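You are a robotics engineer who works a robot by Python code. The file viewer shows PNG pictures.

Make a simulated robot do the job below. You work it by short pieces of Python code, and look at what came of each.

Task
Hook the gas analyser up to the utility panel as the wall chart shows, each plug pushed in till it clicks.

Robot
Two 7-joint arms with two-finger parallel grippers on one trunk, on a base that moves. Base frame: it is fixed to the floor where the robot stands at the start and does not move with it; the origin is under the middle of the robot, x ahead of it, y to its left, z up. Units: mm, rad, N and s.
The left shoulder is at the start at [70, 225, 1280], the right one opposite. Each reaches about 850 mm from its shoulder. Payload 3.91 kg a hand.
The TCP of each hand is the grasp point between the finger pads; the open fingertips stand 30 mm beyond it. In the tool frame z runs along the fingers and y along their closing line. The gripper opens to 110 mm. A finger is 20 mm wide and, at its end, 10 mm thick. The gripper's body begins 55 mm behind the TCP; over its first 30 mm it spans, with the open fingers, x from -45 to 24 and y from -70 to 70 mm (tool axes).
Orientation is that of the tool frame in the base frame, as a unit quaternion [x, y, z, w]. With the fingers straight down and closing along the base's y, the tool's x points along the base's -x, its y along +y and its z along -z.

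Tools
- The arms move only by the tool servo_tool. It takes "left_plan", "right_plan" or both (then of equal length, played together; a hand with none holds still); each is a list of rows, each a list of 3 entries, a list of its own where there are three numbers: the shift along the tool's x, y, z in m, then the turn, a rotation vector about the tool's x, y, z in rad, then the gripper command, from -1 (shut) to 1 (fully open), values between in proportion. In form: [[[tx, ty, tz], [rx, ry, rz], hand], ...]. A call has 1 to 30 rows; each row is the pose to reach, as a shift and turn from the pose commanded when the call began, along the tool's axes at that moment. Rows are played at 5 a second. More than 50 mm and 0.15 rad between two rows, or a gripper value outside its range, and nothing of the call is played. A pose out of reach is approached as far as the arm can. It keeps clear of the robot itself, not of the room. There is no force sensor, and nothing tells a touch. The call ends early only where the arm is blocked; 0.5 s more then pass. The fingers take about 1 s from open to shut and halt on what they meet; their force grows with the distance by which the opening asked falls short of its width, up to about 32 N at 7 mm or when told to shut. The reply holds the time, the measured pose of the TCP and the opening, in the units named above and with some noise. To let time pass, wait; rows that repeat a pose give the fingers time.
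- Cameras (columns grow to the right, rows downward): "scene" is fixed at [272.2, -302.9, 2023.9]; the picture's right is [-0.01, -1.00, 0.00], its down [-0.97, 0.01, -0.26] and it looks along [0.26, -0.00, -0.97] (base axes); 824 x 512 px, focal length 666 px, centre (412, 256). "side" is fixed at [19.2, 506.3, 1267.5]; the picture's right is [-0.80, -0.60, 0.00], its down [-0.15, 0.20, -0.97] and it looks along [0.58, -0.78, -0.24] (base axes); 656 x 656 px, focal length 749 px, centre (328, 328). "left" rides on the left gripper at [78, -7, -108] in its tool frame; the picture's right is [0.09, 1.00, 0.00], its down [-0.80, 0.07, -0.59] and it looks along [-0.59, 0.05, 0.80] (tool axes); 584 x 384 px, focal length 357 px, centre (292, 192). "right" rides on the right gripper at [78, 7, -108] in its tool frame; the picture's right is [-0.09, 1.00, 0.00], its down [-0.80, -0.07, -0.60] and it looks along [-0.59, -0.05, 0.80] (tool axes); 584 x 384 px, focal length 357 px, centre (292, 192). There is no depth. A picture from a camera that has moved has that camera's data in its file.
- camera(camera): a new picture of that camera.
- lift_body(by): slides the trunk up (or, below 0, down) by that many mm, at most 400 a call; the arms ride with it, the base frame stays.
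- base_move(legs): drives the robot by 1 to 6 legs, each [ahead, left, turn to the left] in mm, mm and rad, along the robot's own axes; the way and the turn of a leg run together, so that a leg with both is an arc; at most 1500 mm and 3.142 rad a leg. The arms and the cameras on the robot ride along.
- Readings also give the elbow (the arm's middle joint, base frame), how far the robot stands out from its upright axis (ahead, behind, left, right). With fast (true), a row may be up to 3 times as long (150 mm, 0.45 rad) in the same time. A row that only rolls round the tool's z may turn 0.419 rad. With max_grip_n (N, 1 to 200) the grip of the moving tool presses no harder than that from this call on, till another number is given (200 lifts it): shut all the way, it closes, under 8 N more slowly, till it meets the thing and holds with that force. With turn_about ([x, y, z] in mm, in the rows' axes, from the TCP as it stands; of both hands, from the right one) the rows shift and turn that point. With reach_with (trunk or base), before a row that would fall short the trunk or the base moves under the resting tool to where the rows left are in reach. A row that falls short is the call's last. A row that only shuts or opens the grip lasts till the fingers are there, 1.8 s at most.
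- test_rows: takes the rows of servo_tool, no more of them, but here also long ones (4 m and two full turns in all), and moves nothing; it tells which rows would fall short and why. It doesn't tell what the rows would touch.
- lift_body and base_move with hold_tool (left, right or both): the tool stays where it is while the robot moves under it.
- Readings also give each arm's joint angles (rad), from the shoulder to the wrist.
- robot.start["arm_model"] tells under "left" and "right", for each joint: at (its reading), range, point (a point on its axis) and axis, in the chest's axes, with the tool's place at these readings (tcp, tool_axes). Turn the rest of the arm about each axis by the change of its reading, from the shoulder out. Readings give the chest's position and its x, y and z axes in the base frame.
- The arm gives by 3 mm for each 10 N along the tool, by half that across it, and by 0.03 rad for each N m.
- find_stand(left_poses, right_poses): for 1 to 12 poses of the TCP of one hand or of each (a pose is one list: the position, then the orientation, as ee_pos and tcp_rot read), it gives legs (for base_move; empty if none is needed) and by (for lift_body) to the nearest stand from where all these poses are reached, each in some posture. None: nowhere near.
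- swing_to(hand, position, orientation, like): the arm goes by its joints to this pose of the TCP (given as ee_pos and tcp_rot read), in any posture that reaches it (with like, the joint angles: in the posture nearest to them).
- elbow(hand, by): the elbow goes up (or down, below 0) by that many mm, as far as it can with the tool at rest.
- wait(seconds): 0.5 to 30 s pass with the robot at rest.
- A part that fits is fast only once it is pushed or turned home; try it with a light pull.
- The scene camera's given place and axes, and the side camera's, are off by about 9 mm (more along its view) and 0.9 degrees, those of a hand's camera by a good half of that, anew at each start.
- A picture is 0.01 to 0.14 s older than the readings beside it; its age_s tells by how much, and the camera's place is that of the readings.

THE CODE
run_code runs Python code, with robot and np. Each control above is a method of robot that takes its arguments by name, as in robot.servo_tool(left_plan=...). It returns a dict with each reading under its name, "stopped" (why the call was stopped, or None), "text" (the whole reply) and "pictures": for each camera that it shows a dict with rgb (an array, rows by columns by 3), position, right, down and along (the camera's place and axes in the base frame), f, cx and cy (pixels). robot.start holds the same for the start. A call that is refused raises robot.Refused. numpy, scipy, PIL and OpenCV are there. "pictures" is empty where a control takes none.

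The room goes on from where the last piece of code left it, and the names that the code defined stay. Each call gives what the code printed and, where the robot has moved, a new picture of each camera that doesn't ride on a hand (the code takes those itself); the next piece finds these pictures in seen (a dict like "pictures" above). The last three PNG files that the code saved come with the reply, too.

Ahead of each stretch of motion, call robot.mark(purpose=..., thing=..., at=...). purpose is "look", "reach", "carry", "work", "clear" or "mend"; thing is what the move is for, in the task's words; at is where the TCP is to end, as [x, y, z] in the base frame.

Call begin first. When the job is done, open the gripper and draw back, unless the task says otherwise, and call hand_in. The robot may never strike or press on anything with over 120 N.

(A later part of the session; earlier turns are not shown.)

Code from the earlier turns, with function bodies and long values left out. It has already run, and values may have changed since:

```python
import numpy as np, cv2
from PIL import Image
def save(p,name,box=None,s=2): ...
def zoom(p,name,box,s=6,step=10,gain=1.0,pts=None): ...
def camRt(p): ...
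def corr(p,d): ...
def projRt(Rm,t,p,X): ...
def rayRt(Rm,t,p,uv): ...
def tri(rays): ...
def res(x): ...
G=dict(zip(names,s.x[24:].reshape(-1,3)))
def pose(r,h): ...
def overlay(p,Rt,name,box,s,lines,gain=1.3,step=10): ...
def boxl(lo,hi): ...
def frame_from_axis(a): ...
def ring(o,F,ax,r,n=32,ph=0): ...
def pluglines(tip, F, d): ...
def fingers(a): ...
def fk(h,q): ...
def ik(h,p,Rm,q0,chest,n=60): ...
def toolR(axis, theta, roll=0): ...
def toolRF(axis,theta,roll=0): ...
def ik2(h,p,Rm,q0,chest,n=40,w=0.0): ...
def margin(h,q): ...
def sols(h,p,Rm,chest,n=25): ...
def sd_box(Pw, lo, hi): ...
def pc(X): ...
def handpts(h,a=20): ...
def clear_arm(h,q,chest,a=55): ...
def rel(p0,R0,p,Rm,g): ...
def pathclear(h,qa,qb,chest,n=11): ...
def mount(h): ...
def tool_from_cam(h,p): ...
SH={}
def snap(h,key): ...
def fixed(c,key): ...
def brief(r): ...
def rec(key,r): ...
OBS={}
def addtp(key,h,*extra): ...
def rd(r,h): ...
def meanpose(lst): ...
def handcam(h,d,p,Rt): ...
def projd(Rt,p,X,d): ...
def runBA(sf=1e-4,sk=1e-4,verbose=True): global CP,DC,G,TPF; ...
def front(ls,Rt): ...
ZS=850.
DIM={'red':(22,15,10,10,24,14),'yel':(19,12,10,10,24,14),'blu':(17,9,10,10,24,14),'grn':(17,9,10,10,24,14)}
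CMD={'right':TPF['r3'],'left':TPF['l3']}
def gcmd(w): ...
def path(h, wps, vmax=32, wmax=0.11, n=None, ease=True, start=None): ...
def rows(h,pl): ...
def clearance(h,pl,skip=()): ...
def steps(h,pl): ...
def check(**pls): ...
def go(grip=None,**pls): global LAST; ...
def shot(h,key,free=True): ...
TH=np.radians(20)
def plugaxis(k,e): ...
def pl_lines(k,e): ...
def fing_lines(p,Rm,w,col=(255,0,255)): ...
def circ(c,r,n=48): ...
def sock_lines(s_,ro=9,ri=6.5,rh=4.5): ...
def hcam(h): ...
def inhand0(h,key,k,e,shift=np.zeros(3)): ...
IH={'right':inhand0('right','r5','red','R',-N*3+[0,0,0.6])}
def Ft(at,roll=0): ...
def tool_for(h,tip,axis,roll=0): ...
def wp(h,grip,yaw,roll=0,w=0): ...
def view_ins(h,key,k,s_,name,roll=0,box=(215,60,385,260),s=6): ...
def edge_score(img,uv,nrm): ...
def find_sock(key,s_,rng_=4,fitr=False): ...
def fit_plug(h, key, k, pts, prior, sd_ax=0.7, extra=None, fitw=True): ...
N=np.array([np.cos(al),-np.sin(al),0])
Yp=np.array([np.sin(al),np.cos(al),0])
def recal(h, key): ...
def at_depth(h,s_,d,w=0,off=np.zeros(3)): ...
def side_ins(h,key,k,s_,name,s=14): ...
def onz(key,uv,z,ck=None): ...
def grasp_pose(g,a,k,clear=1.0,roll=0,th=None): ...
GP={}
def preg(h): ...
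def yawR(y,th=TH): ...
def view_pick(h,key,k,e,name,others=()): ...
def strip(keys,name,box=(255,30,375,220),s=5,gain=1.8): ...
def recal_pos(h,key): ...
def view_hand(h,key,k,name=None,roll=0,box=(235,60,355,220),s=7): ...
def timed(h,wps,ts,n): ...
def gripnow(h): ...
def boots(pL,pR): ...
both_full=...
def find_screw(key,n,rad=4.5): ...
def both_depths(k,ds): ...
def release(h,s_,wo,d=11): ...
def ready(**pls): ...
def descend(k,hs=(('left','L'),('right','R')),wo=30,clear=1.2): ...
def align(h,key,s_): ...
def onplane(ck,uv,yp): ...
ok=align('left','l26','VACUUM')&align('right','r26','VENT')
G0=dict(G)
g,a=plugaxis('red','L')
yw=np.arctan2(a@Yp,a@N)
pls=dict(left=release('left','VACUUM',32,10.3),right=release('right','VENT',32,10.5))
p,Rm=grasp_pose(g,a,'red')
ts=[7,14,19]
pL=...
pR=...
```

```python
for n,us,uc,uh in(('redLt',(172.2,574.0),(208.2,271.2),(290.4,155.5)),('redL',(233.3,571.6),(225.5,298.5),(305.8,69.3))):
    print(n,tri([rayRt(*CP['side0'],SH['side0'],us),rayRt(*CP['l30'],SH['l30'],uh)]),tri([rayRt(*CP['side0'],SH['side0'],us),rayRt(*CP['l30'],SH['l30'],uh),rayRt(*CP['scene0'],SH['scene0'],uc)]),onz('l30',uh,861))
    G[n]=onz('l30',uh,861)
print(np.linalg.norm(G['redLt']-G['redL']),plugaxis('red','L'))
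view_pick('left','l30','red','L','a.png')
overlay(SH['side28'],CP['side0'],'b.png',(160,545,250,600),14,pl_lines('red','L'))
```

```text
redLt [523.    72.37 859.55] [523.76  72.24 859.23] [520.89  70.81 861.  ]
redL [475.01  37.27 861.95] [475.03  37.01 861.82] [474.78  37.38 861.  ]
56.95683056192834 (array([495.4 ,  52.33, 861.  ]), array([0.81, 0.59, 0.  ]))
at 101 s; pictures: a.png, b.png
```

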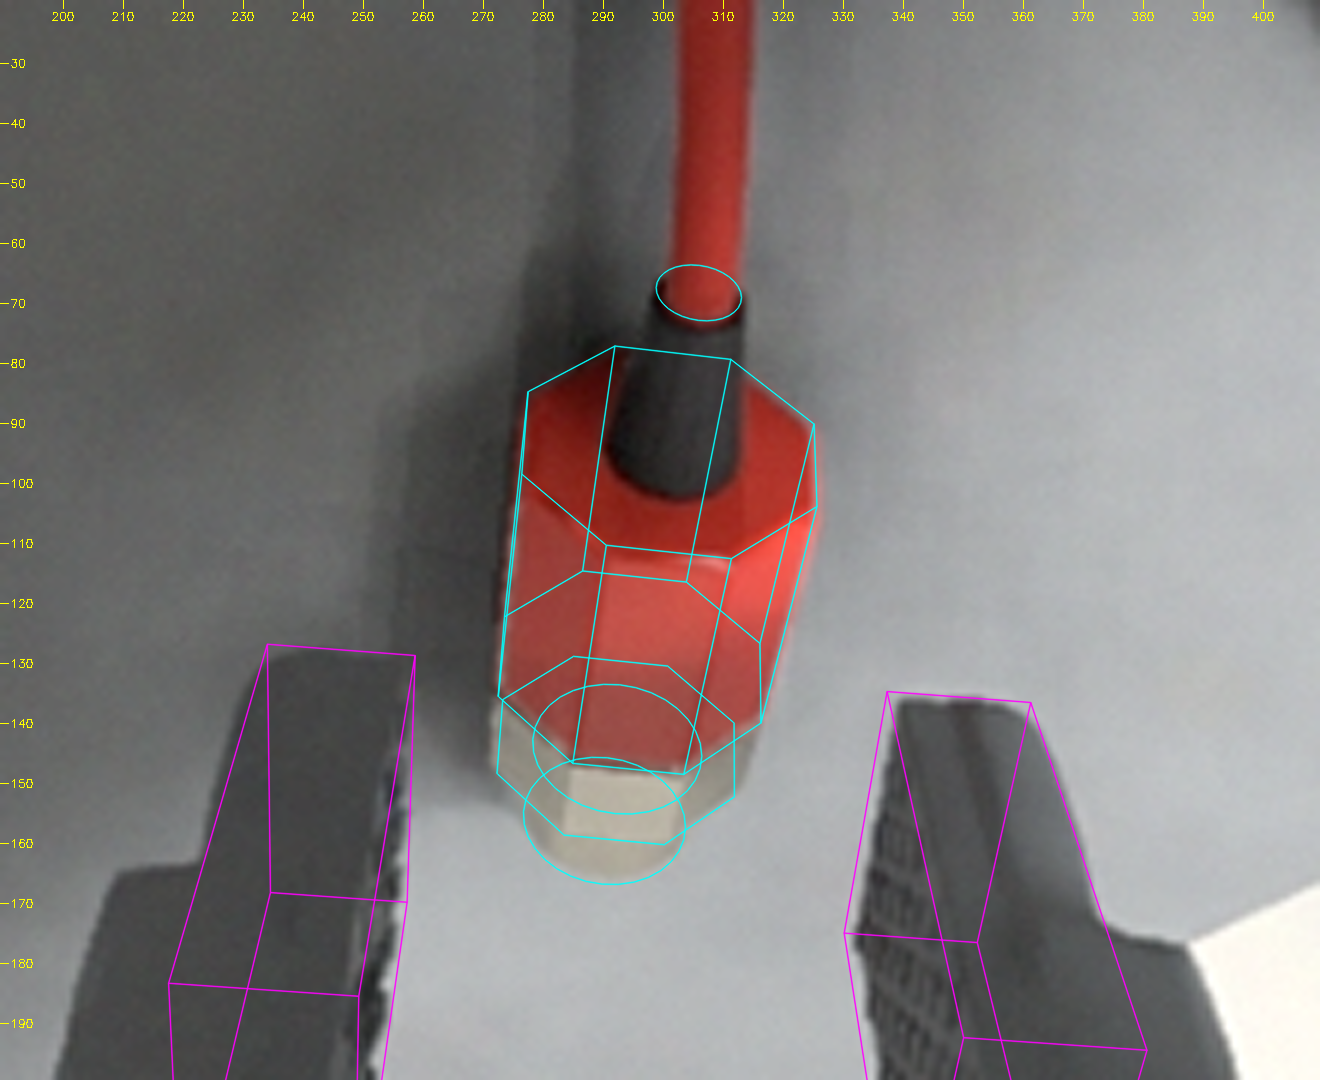

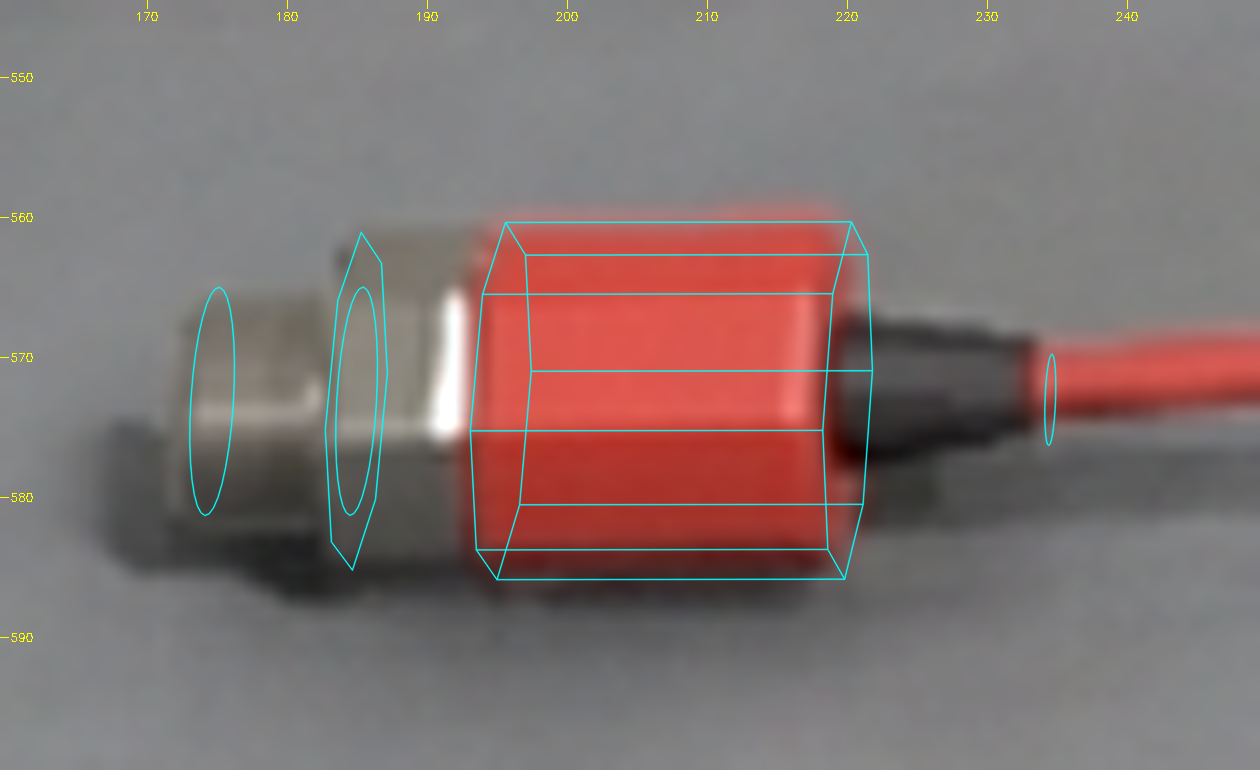

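```python
tipW=np.array([522.6,72.1,860.3]);a3=tipW-np.array([475.3,37.4,862.5]);a3/=np.linalg.norm(a3);g3=tipW-a3*32
recal_pos('left','l30')
Rm=toolR(a3,TH);th=np.arccos(-Rm[2,2]);tz=ZS+1.5+10*np.sin(th);d=(g3[2]-tz)/-Rm[2,2];p=g3+Rm[:,2]*(d-30);print(np.degrees(th),d,p)
pl=path('left',[(p+[0,0,14]-a3*1.5,Rm,32),(p,Rm,32)],n=6);pl=[(a_,b_,32) for a_,b_,c_ in pl]+[(p,Rm,0)]
print(clearance('left',pl[:-1]))
robot.mark(purpose='reach',thing='red lead, plug for the utility panel',at=p.round().tolist())
go(left=pl);shot('left','l31')
pp,RR=TPF['l31'];t=(tipW-pp)@RR;t[1]=0;at=a3@RR;at[1]=0;at/=np.linalg.norm(at);IH['left']=(t,at);print(IH['left'])
Image.fromarray(view_hand('left','l31','red',box=(240,85,360,230),s=8)).save('a.png')
fixed('side','side31');ls=[l@RR.T+pp for l in pluglines(IH['left'][0],Ft(IH['left'][1]),DIM['red'])[:6]]
overlay(SH['side31'],CP['side0'],'b.png',(160,545,250,600),14,ls)
```

```text
recal left [0.1  0.46 0.02]
17.852290575349162 7.284325247409095 [491.2   49.07 883.12]
{'shelf': (1.5, 'f', 5)}
stopped: None clock 103.3 chest [3.6, -268.3, 1399.0]
  left err [-0.2  0.2 -0.1] [-2.5 -2.2  3. ] grip 21.2 q [0.03, 0.379, -0.112, 1.51, -0.497, -1.223, 1.276] elbow [98.4, 68.7, 1123.6]
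   l31 cam err [ 0.3  0.7 -0.3] [-1.5 -1.   3.2]
(array([-29.95,   0.  ,  33.51]), array([-0.94,  0.  ,  0.34]))
at 103 s; pictures: scene, side, a.png, b.png
```

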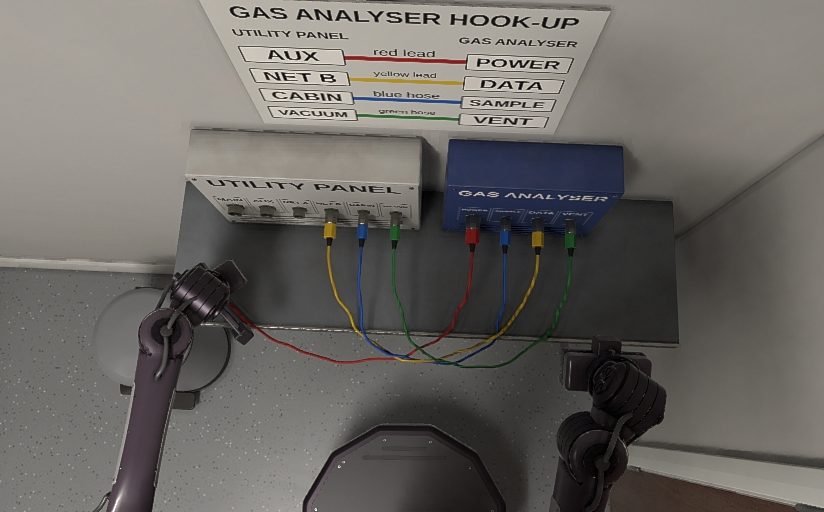

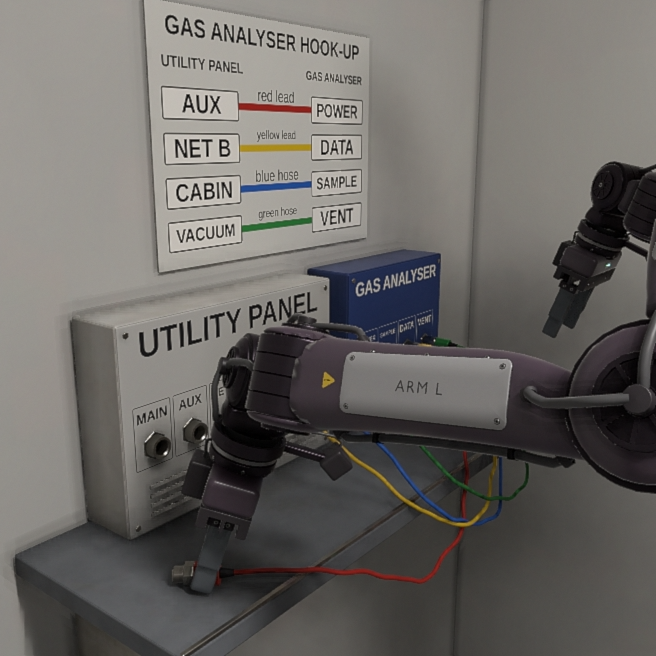

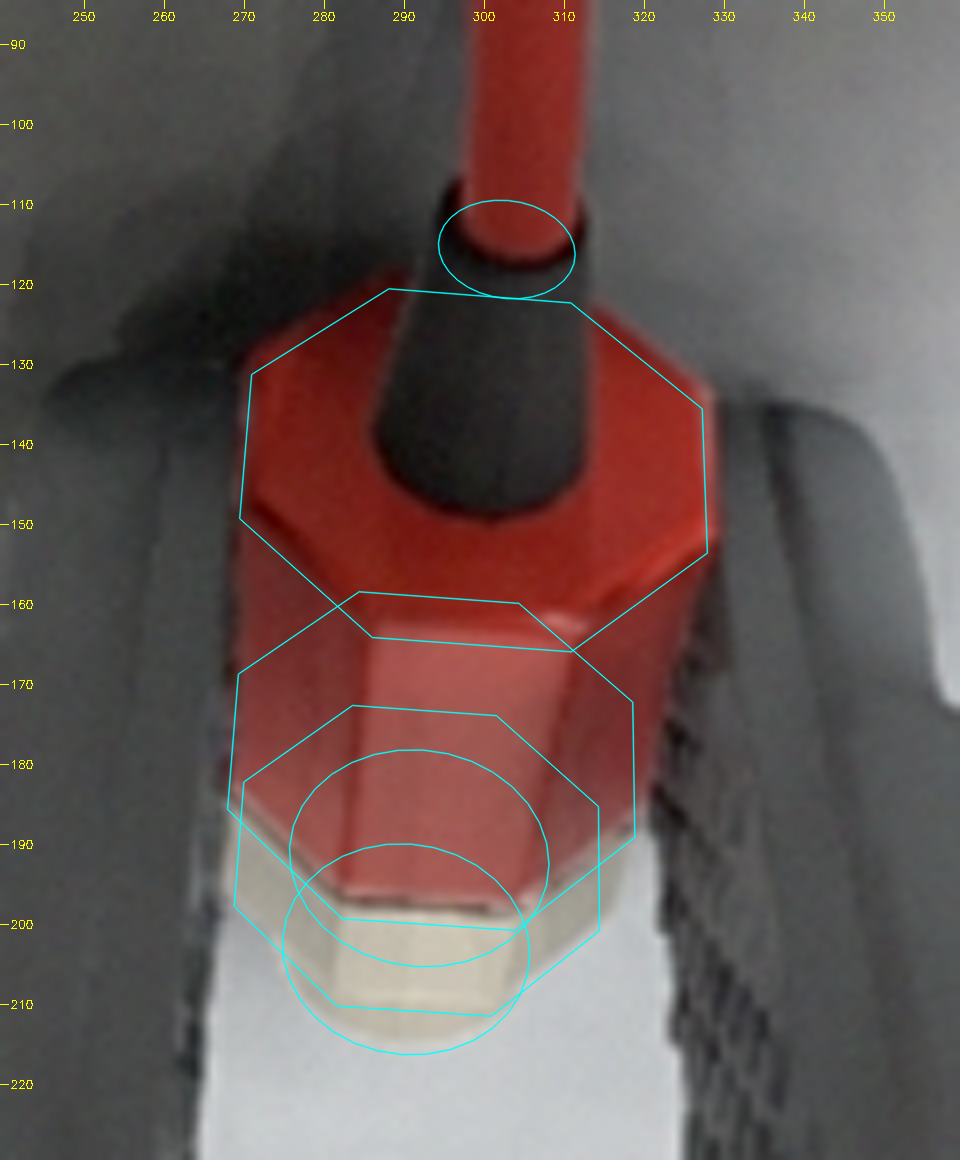

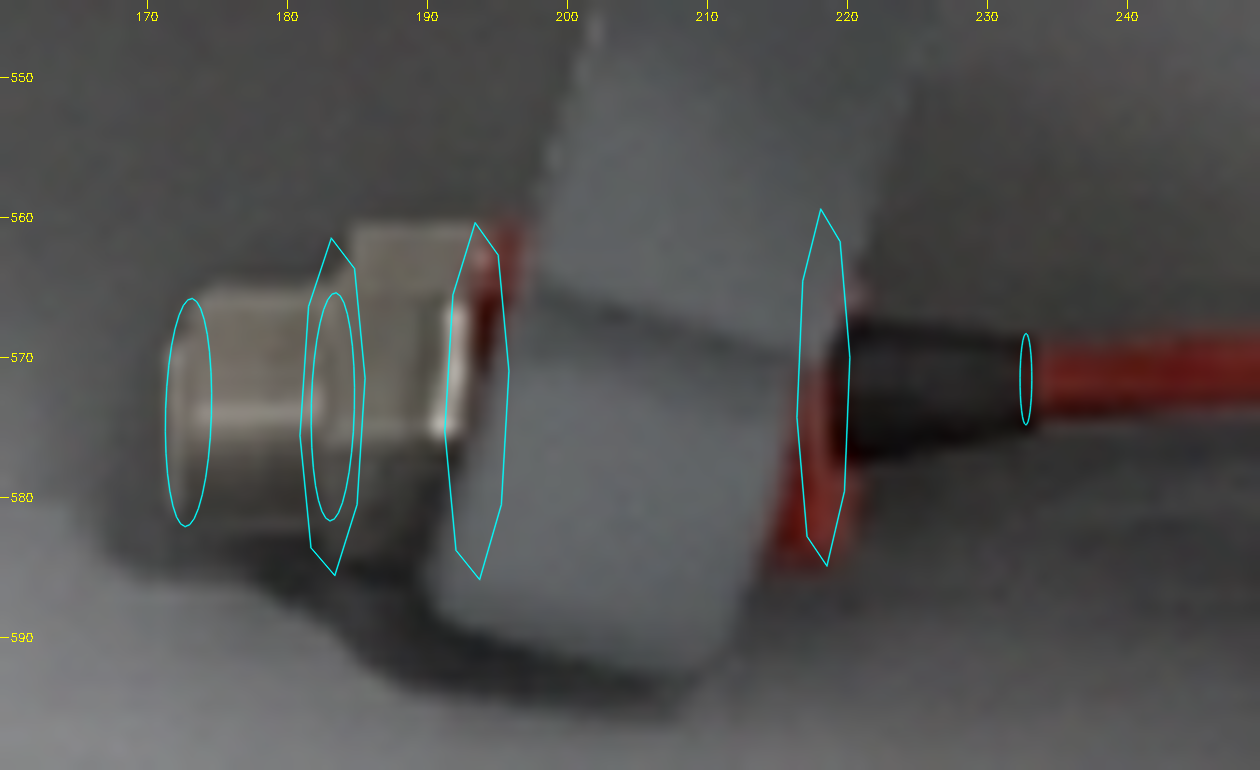

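```python
t,at=IH['left'];IH['left']=(t-at*1.0+np.array([0.34,0,0.94])*0.3+[0,0.15,0],at)
gl=gripnow('left');ts=[4,10,15]
pL=timed('left',[wp('left',gl+[-3,-6,42],0.62),wp('left',[503,-22,945],0.15),at_depth('left','AUX',-20)],ts,15)
if ready(left=pL):
    robot.mark(purpose='carry',thing='red lead, plug to AUX',at=pL[-1][0].round().tolist())
    go(left=pL);shot('left','l32')
    view_ins('left','l32','red','AUX','a.png',box=(225,80,375,255));save(SH['l32'],'b.png',s=1.5);side_ins('left','l32','red','AUX','c.png')
```

```text
left 15 (np.float64(16.0), 0.101) {'shelf': (8.4, 'f', 0)}
every row is in reach
stopped: None clock 106.8 chest [4.0, -268.6, 1398.8]
  left err [ 1.  -1.   0.7] [-2.  -2.8  2.2] grip 21.2 q [0.201, 0.199, -0.017, 1.578, -0.944, -1.312, 0.941] elbow [146.0, 16.9, 1117.2]
   l32 cam err [-0.1  0.1  0.3] [-2.2 -3.   0. ]
at 107 s; pictures: scene, side, a.png, b.png, c.png
```

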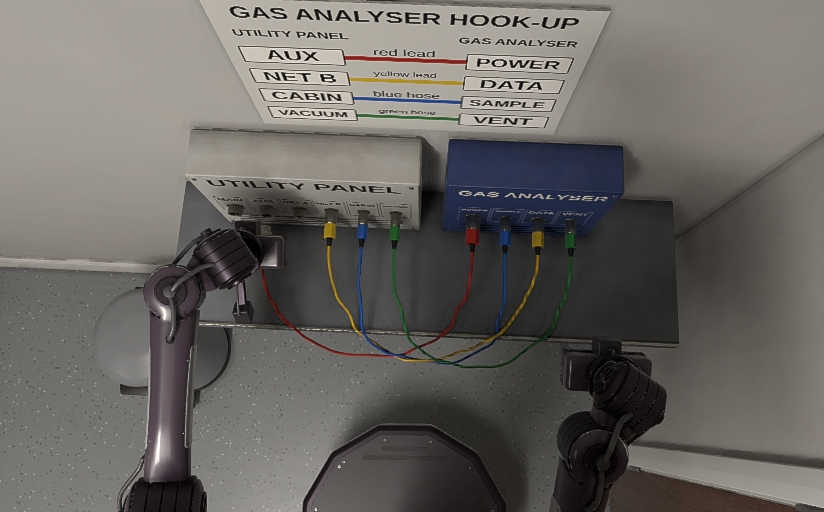

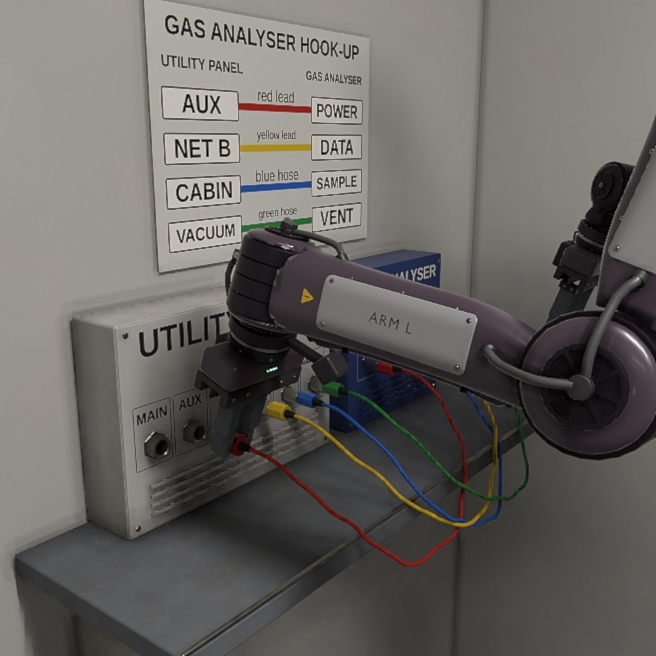

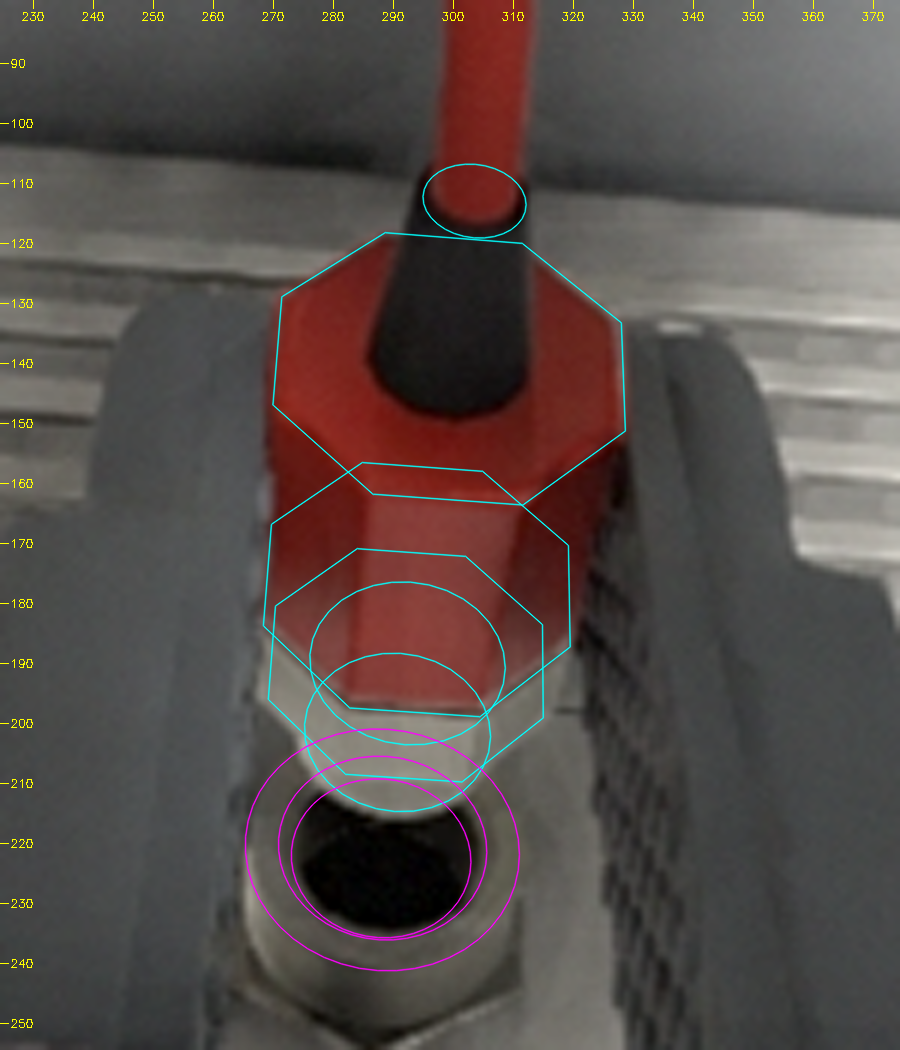

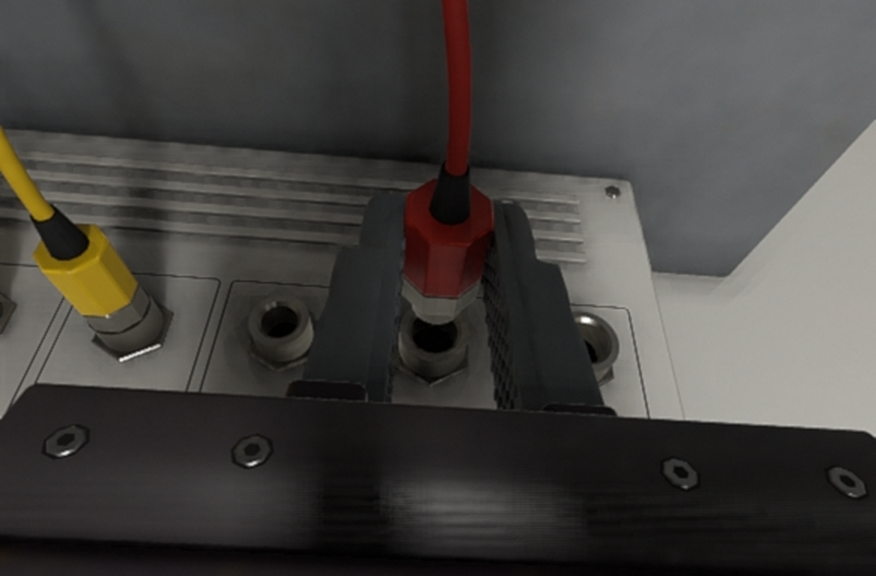

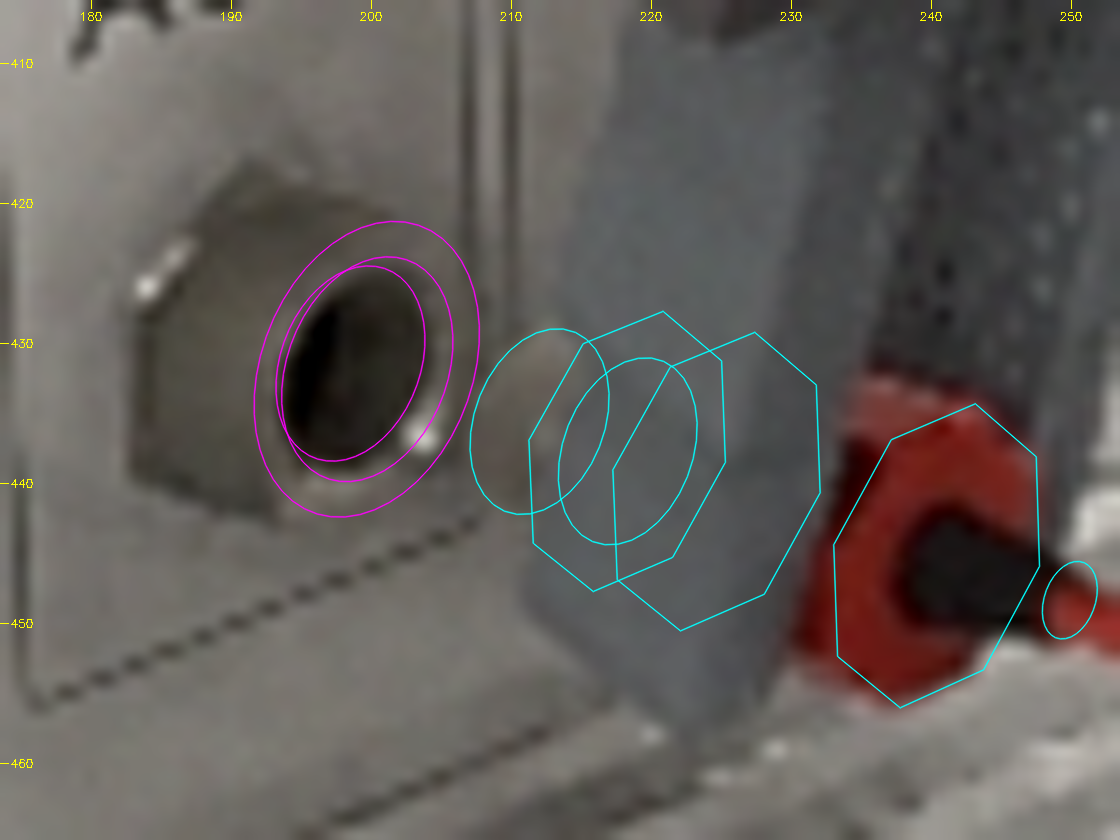

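```python
G['redL'],G['redLt']=G0['redL'],G0['redLt']
OBS['l32']={'AUX':find_sock('l32','AUX'),'NETA':find_sock('l32','NETA')}
runBA(verbose=False)
t,at=IH['left'];IH['left']=(t+at*0.3-np.array([0.34,0,0.94])*0.2,at)
if align('left','l32','AUX'):
    recal_pos('left','l32')
    robot.mark(purpose='work',thing='red lead, plug into AUX',at=at_depth('left','AUX',10)[0].round().tolist())
    go(left=[at_depth('left','AUX',d) for d in(-15,-9,-4,-1,1.5,4.5,8,11,13.3,14.5,14.5)]);shot('left','l33',free=False)
    strip(['l33'],'a.png',(240,80,360,245),7)
```

```text
l32 AUX shift [ 0.75 -1.5 ] score 6.5 r 12.1 9.2
   l32 NETA shift [ 0.5 -1. ] score 7.9 r 10.3 7.5
cost 76.91259496490821
scene [4.32 2.23 8.14] [-1.12 -0.92 -0.76] [0. 0.]
side [-0.88  2.76  0.31] [0.34 0.66 0.32] [ 0. -0.]
left [-1.52 -2.2   5.12] [ 0.15 -0.18  0.2 ] [ 0. -0.]
right [-2.81  3.69  7.23] [ 0.04  0.3  -0.22] [-0. -0.]
left tip-socket [-19.09  -0.51   1.13] axis mrad [0.7 2.6] fit-cmd [ 0.5  -0.42  0.64] resid {'AUX': [-0.1, 0.2], 'NETA': [0.1, -0.1]}
recal left [ 0.5  -0.42  0.64]
stopped: None clock 109.3 chest [1.1, -267.8, 1399.6]
  left err [-4.9  0.8 -0.1] [ 0.8  7.3 -1.4] grip 21.2 q [0.311, 0.206, -0.059, 1.44, -0.894, -1.292, 0.904] elbow [180.7, 19.5, 1125.1]
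   l33 cam err [-3.6  1.  -0.1] [-0.1  6.1 -0.8]
at 109 s; pictures: scene, side, a.png
```

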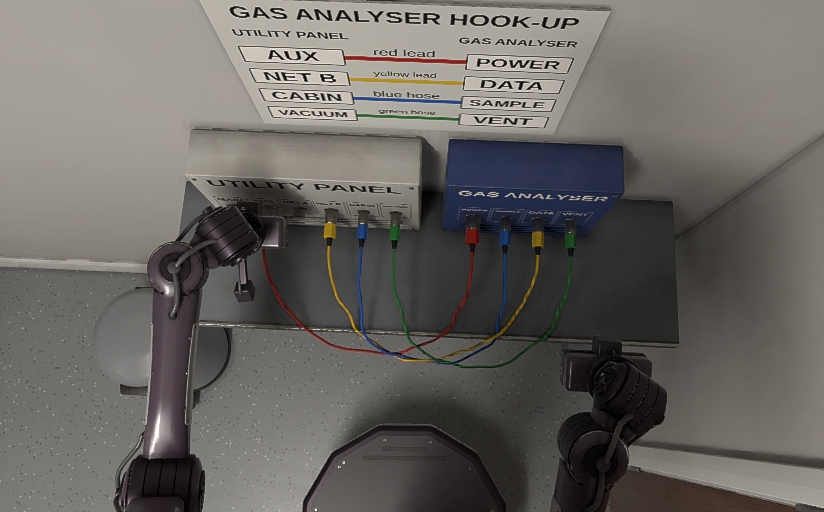

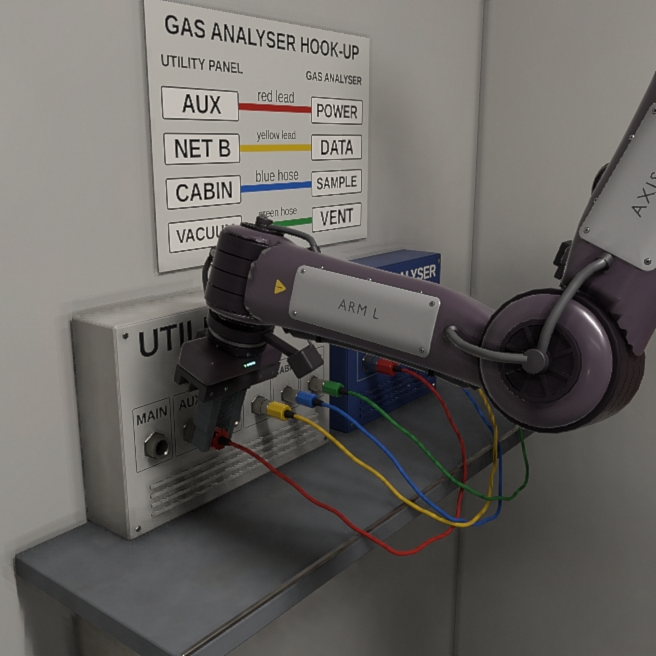

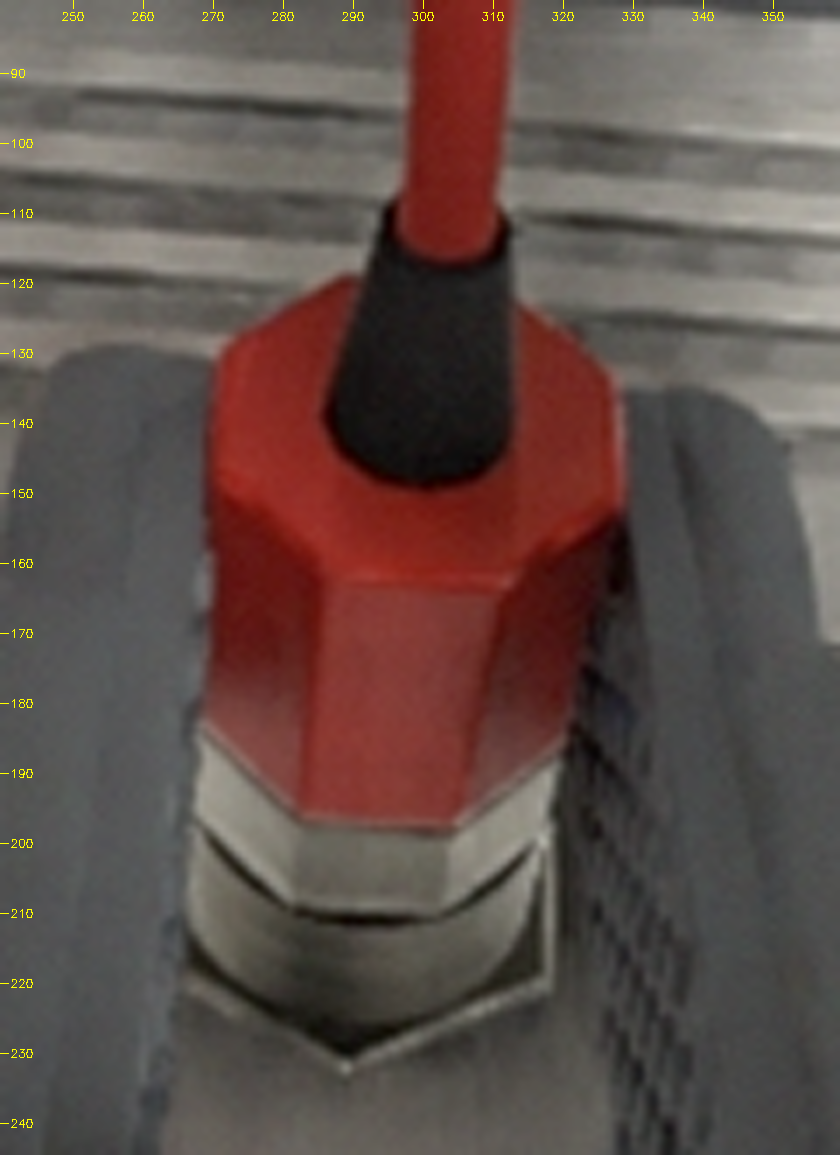

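```python
go(left=[at_depth('left','AUX',d) for d in(11,8.3,6.5,6.5)]);shot('left','l34',free=False)
strip(['l33','l34'],'a.png',(255,120,340,245),7)
```

```text
stopped: None clock 110.1 chest [6.4, -266.7, 1399.3]
  left err [ 2.9  0.5 -0.5] [-1.7 -4.8  0.2] grip 21.2 q [0.288, 0.211, -0.058, 1.471, -0.892, -1.285, 0.909] elbow [173.3, 17.6, 1124.2]
   l34 cam err [2.9 0.9 0.5] [-3.3 -4.9  0.9]
at 110 s; pictures: scene, side, a.png
```

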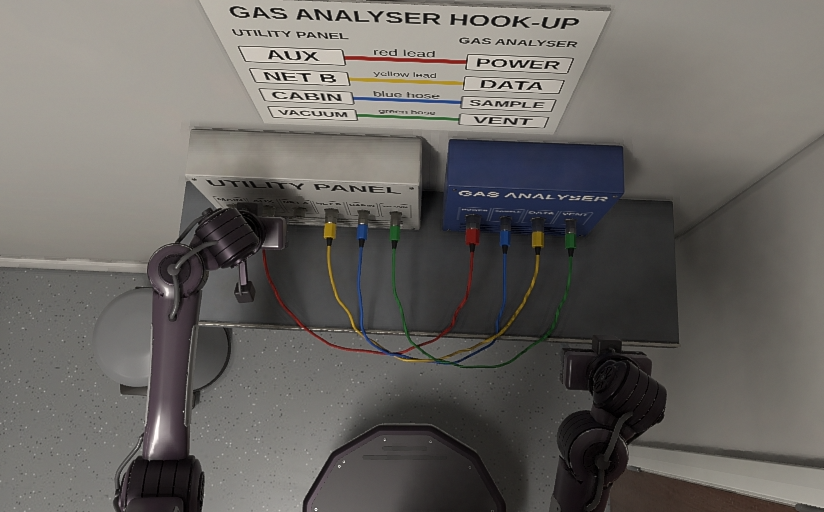

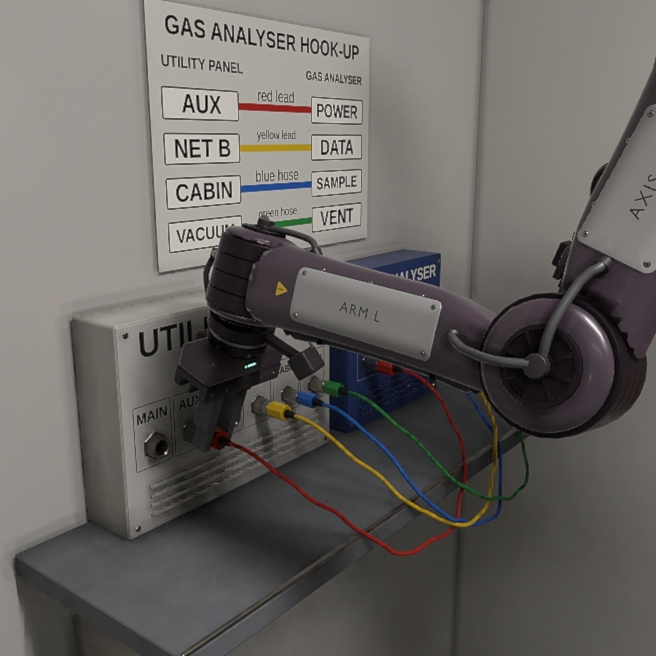

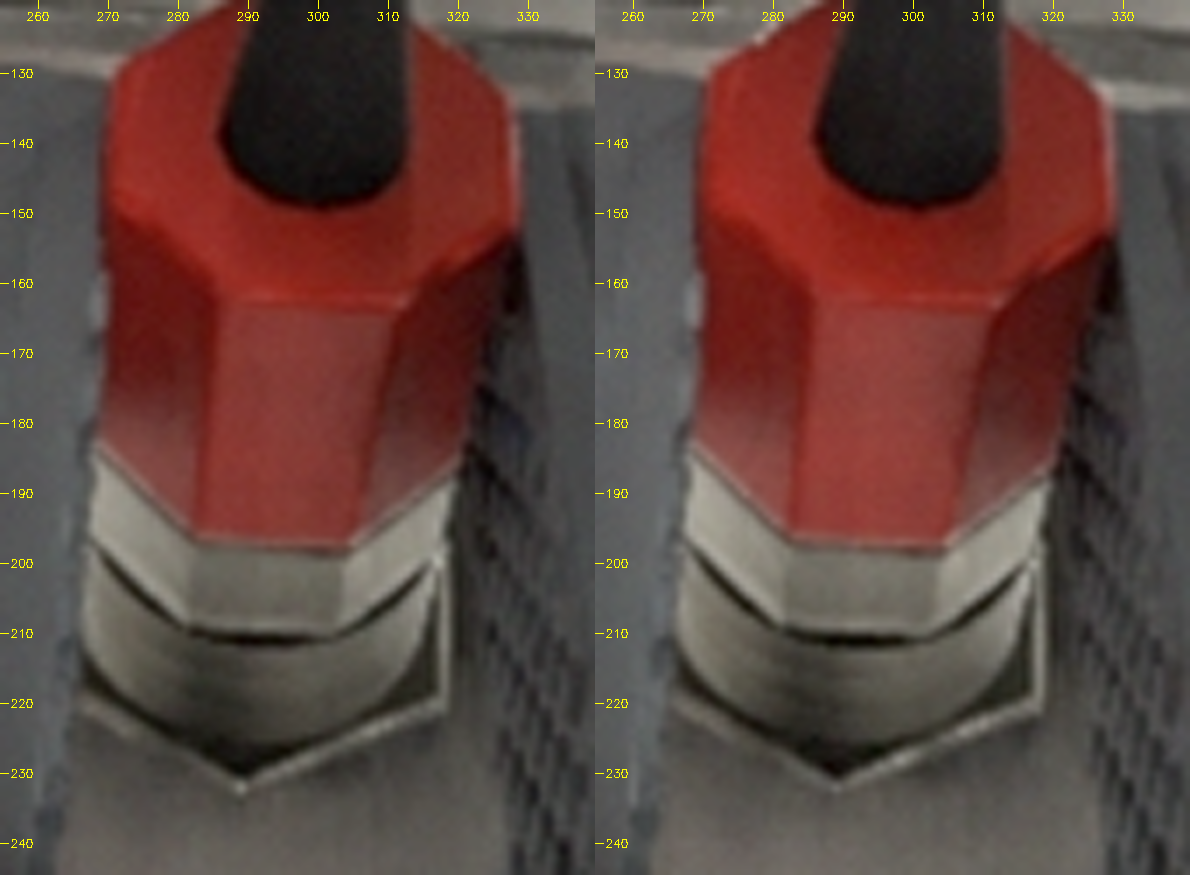

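```python
import inspect
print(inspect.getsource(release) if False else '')
pl=release('left','AUX',36,9.8)
print(len(pl))
for p in pl: print(np.round(p[0],1), p[2])
ext=path('left',[(np.array([470,-40,1028.]),yawR(0),60),(np.array([370,-35,1028.]),yawR(0),60)],start=pl[-1])
pl2=pl+[(a,b,60) for a,b,c in ext]
print(len(pl2))
for p in pl2[len(pl):]: print(np.round(p[0],1), p[2])
print(CMD['left'][0] if isinstance(CMD['left'],(list,tuple)) else CMD['left'])
print(ready(left=pl2))
```

```text
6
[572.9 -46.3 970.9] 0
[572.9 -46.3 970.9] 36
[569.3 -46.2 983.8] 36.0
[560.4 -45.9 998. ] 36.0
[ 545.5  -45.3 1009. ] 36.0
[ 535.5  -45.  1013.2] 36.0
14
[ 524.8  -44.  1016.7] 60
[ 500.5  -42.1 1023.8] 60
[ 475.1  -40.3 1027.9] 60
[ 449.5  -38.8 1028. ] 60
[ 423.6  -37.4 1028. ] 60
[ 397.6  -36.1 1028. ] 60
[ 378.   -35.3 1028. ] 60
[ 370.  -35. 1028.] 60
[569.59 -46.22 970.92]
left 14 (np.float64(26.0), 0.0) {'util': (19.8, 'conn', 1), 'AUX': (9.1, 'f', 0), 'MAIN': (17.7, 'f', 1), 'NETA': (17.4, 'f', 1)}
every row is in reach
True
at 110 s; pictures: scene, side
```

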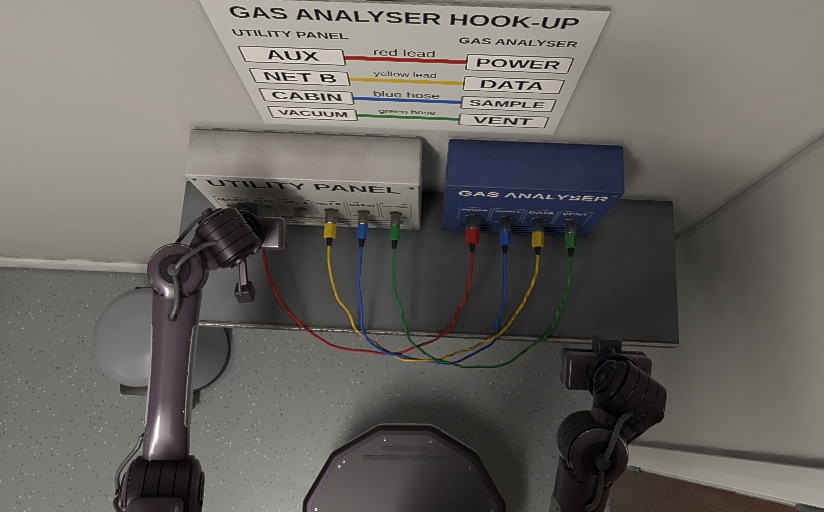

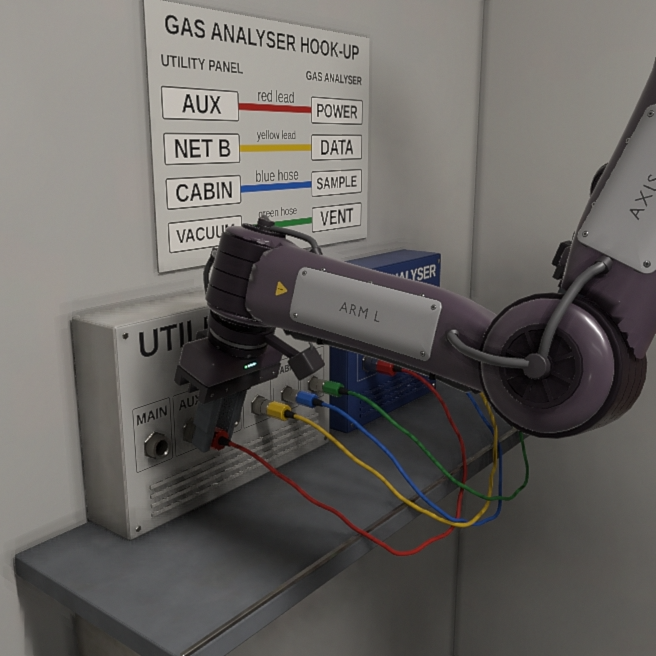

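```python
robot.mark(purpose='clear',thing='red lead, plug in AUX',at=pl2[-1][0].round().tolist())
r=go(left=pl2)
zoom(fixed('side','sideF'),'a.png',(120,320,470,470),4)
zoom(fixed('scene','sceneF'),'b.png',(220,190,600,270),4)
```

```text
stopped: None clock 114.8 chest [2.4, -266.7, 1399.2]
  left err [-0.3 -0.8  1. ] [-5.6 -2.8 -0.5] grip 60.3 q [-0.45, -0.133, 0.119, 2.327, -0.215, -1.518, 0.002] elbow [-40.2, -80.5, 1122.6]
at 115 s; pictures: scene, side, a.png, b.png
```

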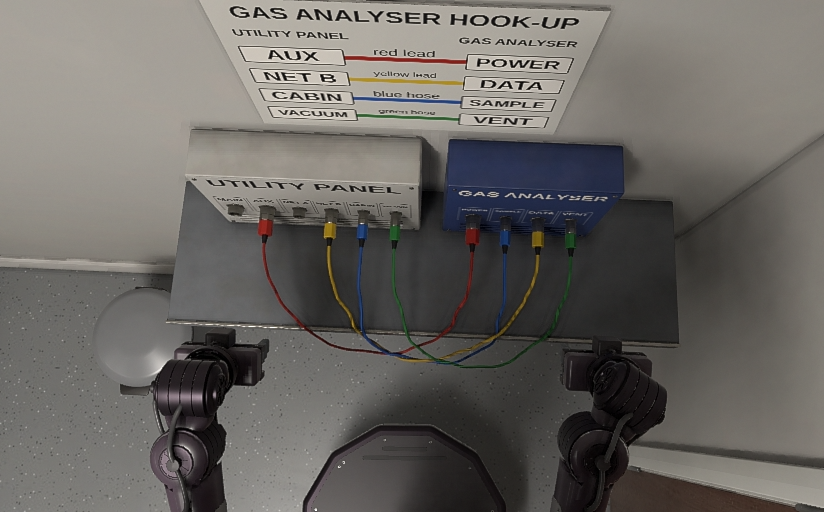

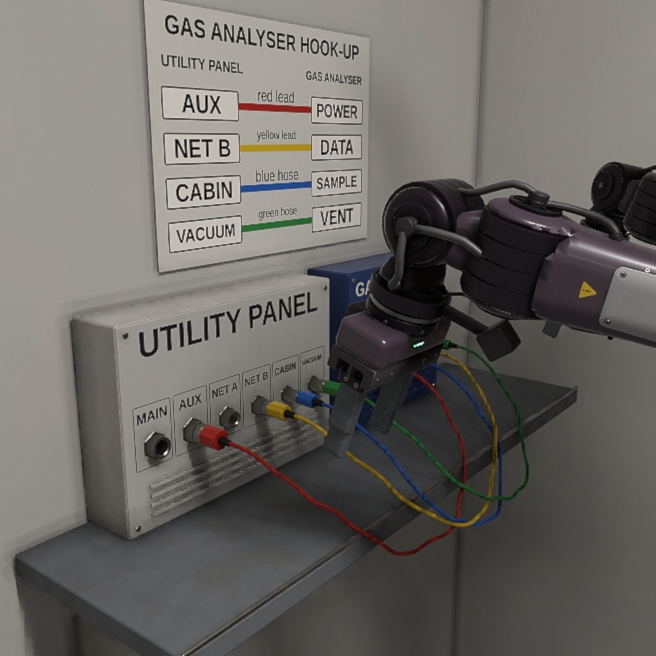

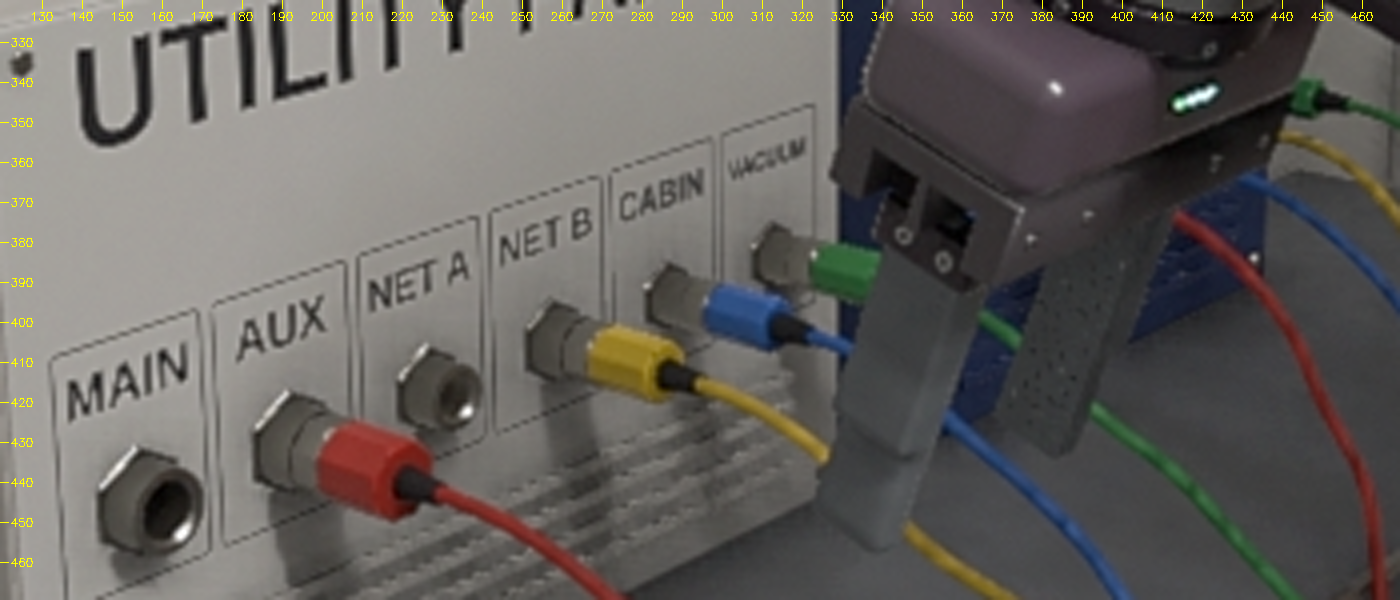

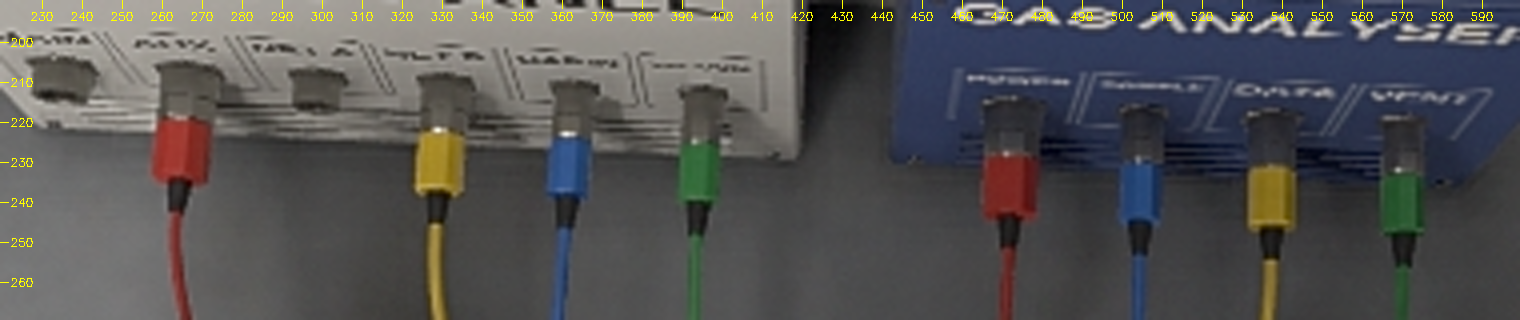

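```python
from PIL import Image
for h in ('left','right'):
    p=robot.camera(camera=h)['pictures'][h]
    Image.fromarray(np.asarray(p['rgb']).astype('uint8')).resize((1168,768),Image.LANCZOS).save(f'final_{h}.png')
zoom(fixed('scene','sceneF2'),'b.png',(440,195,600,265),9)
```

```text
at 115 s; pictures: final_left.png, final_right.png, b.png
```

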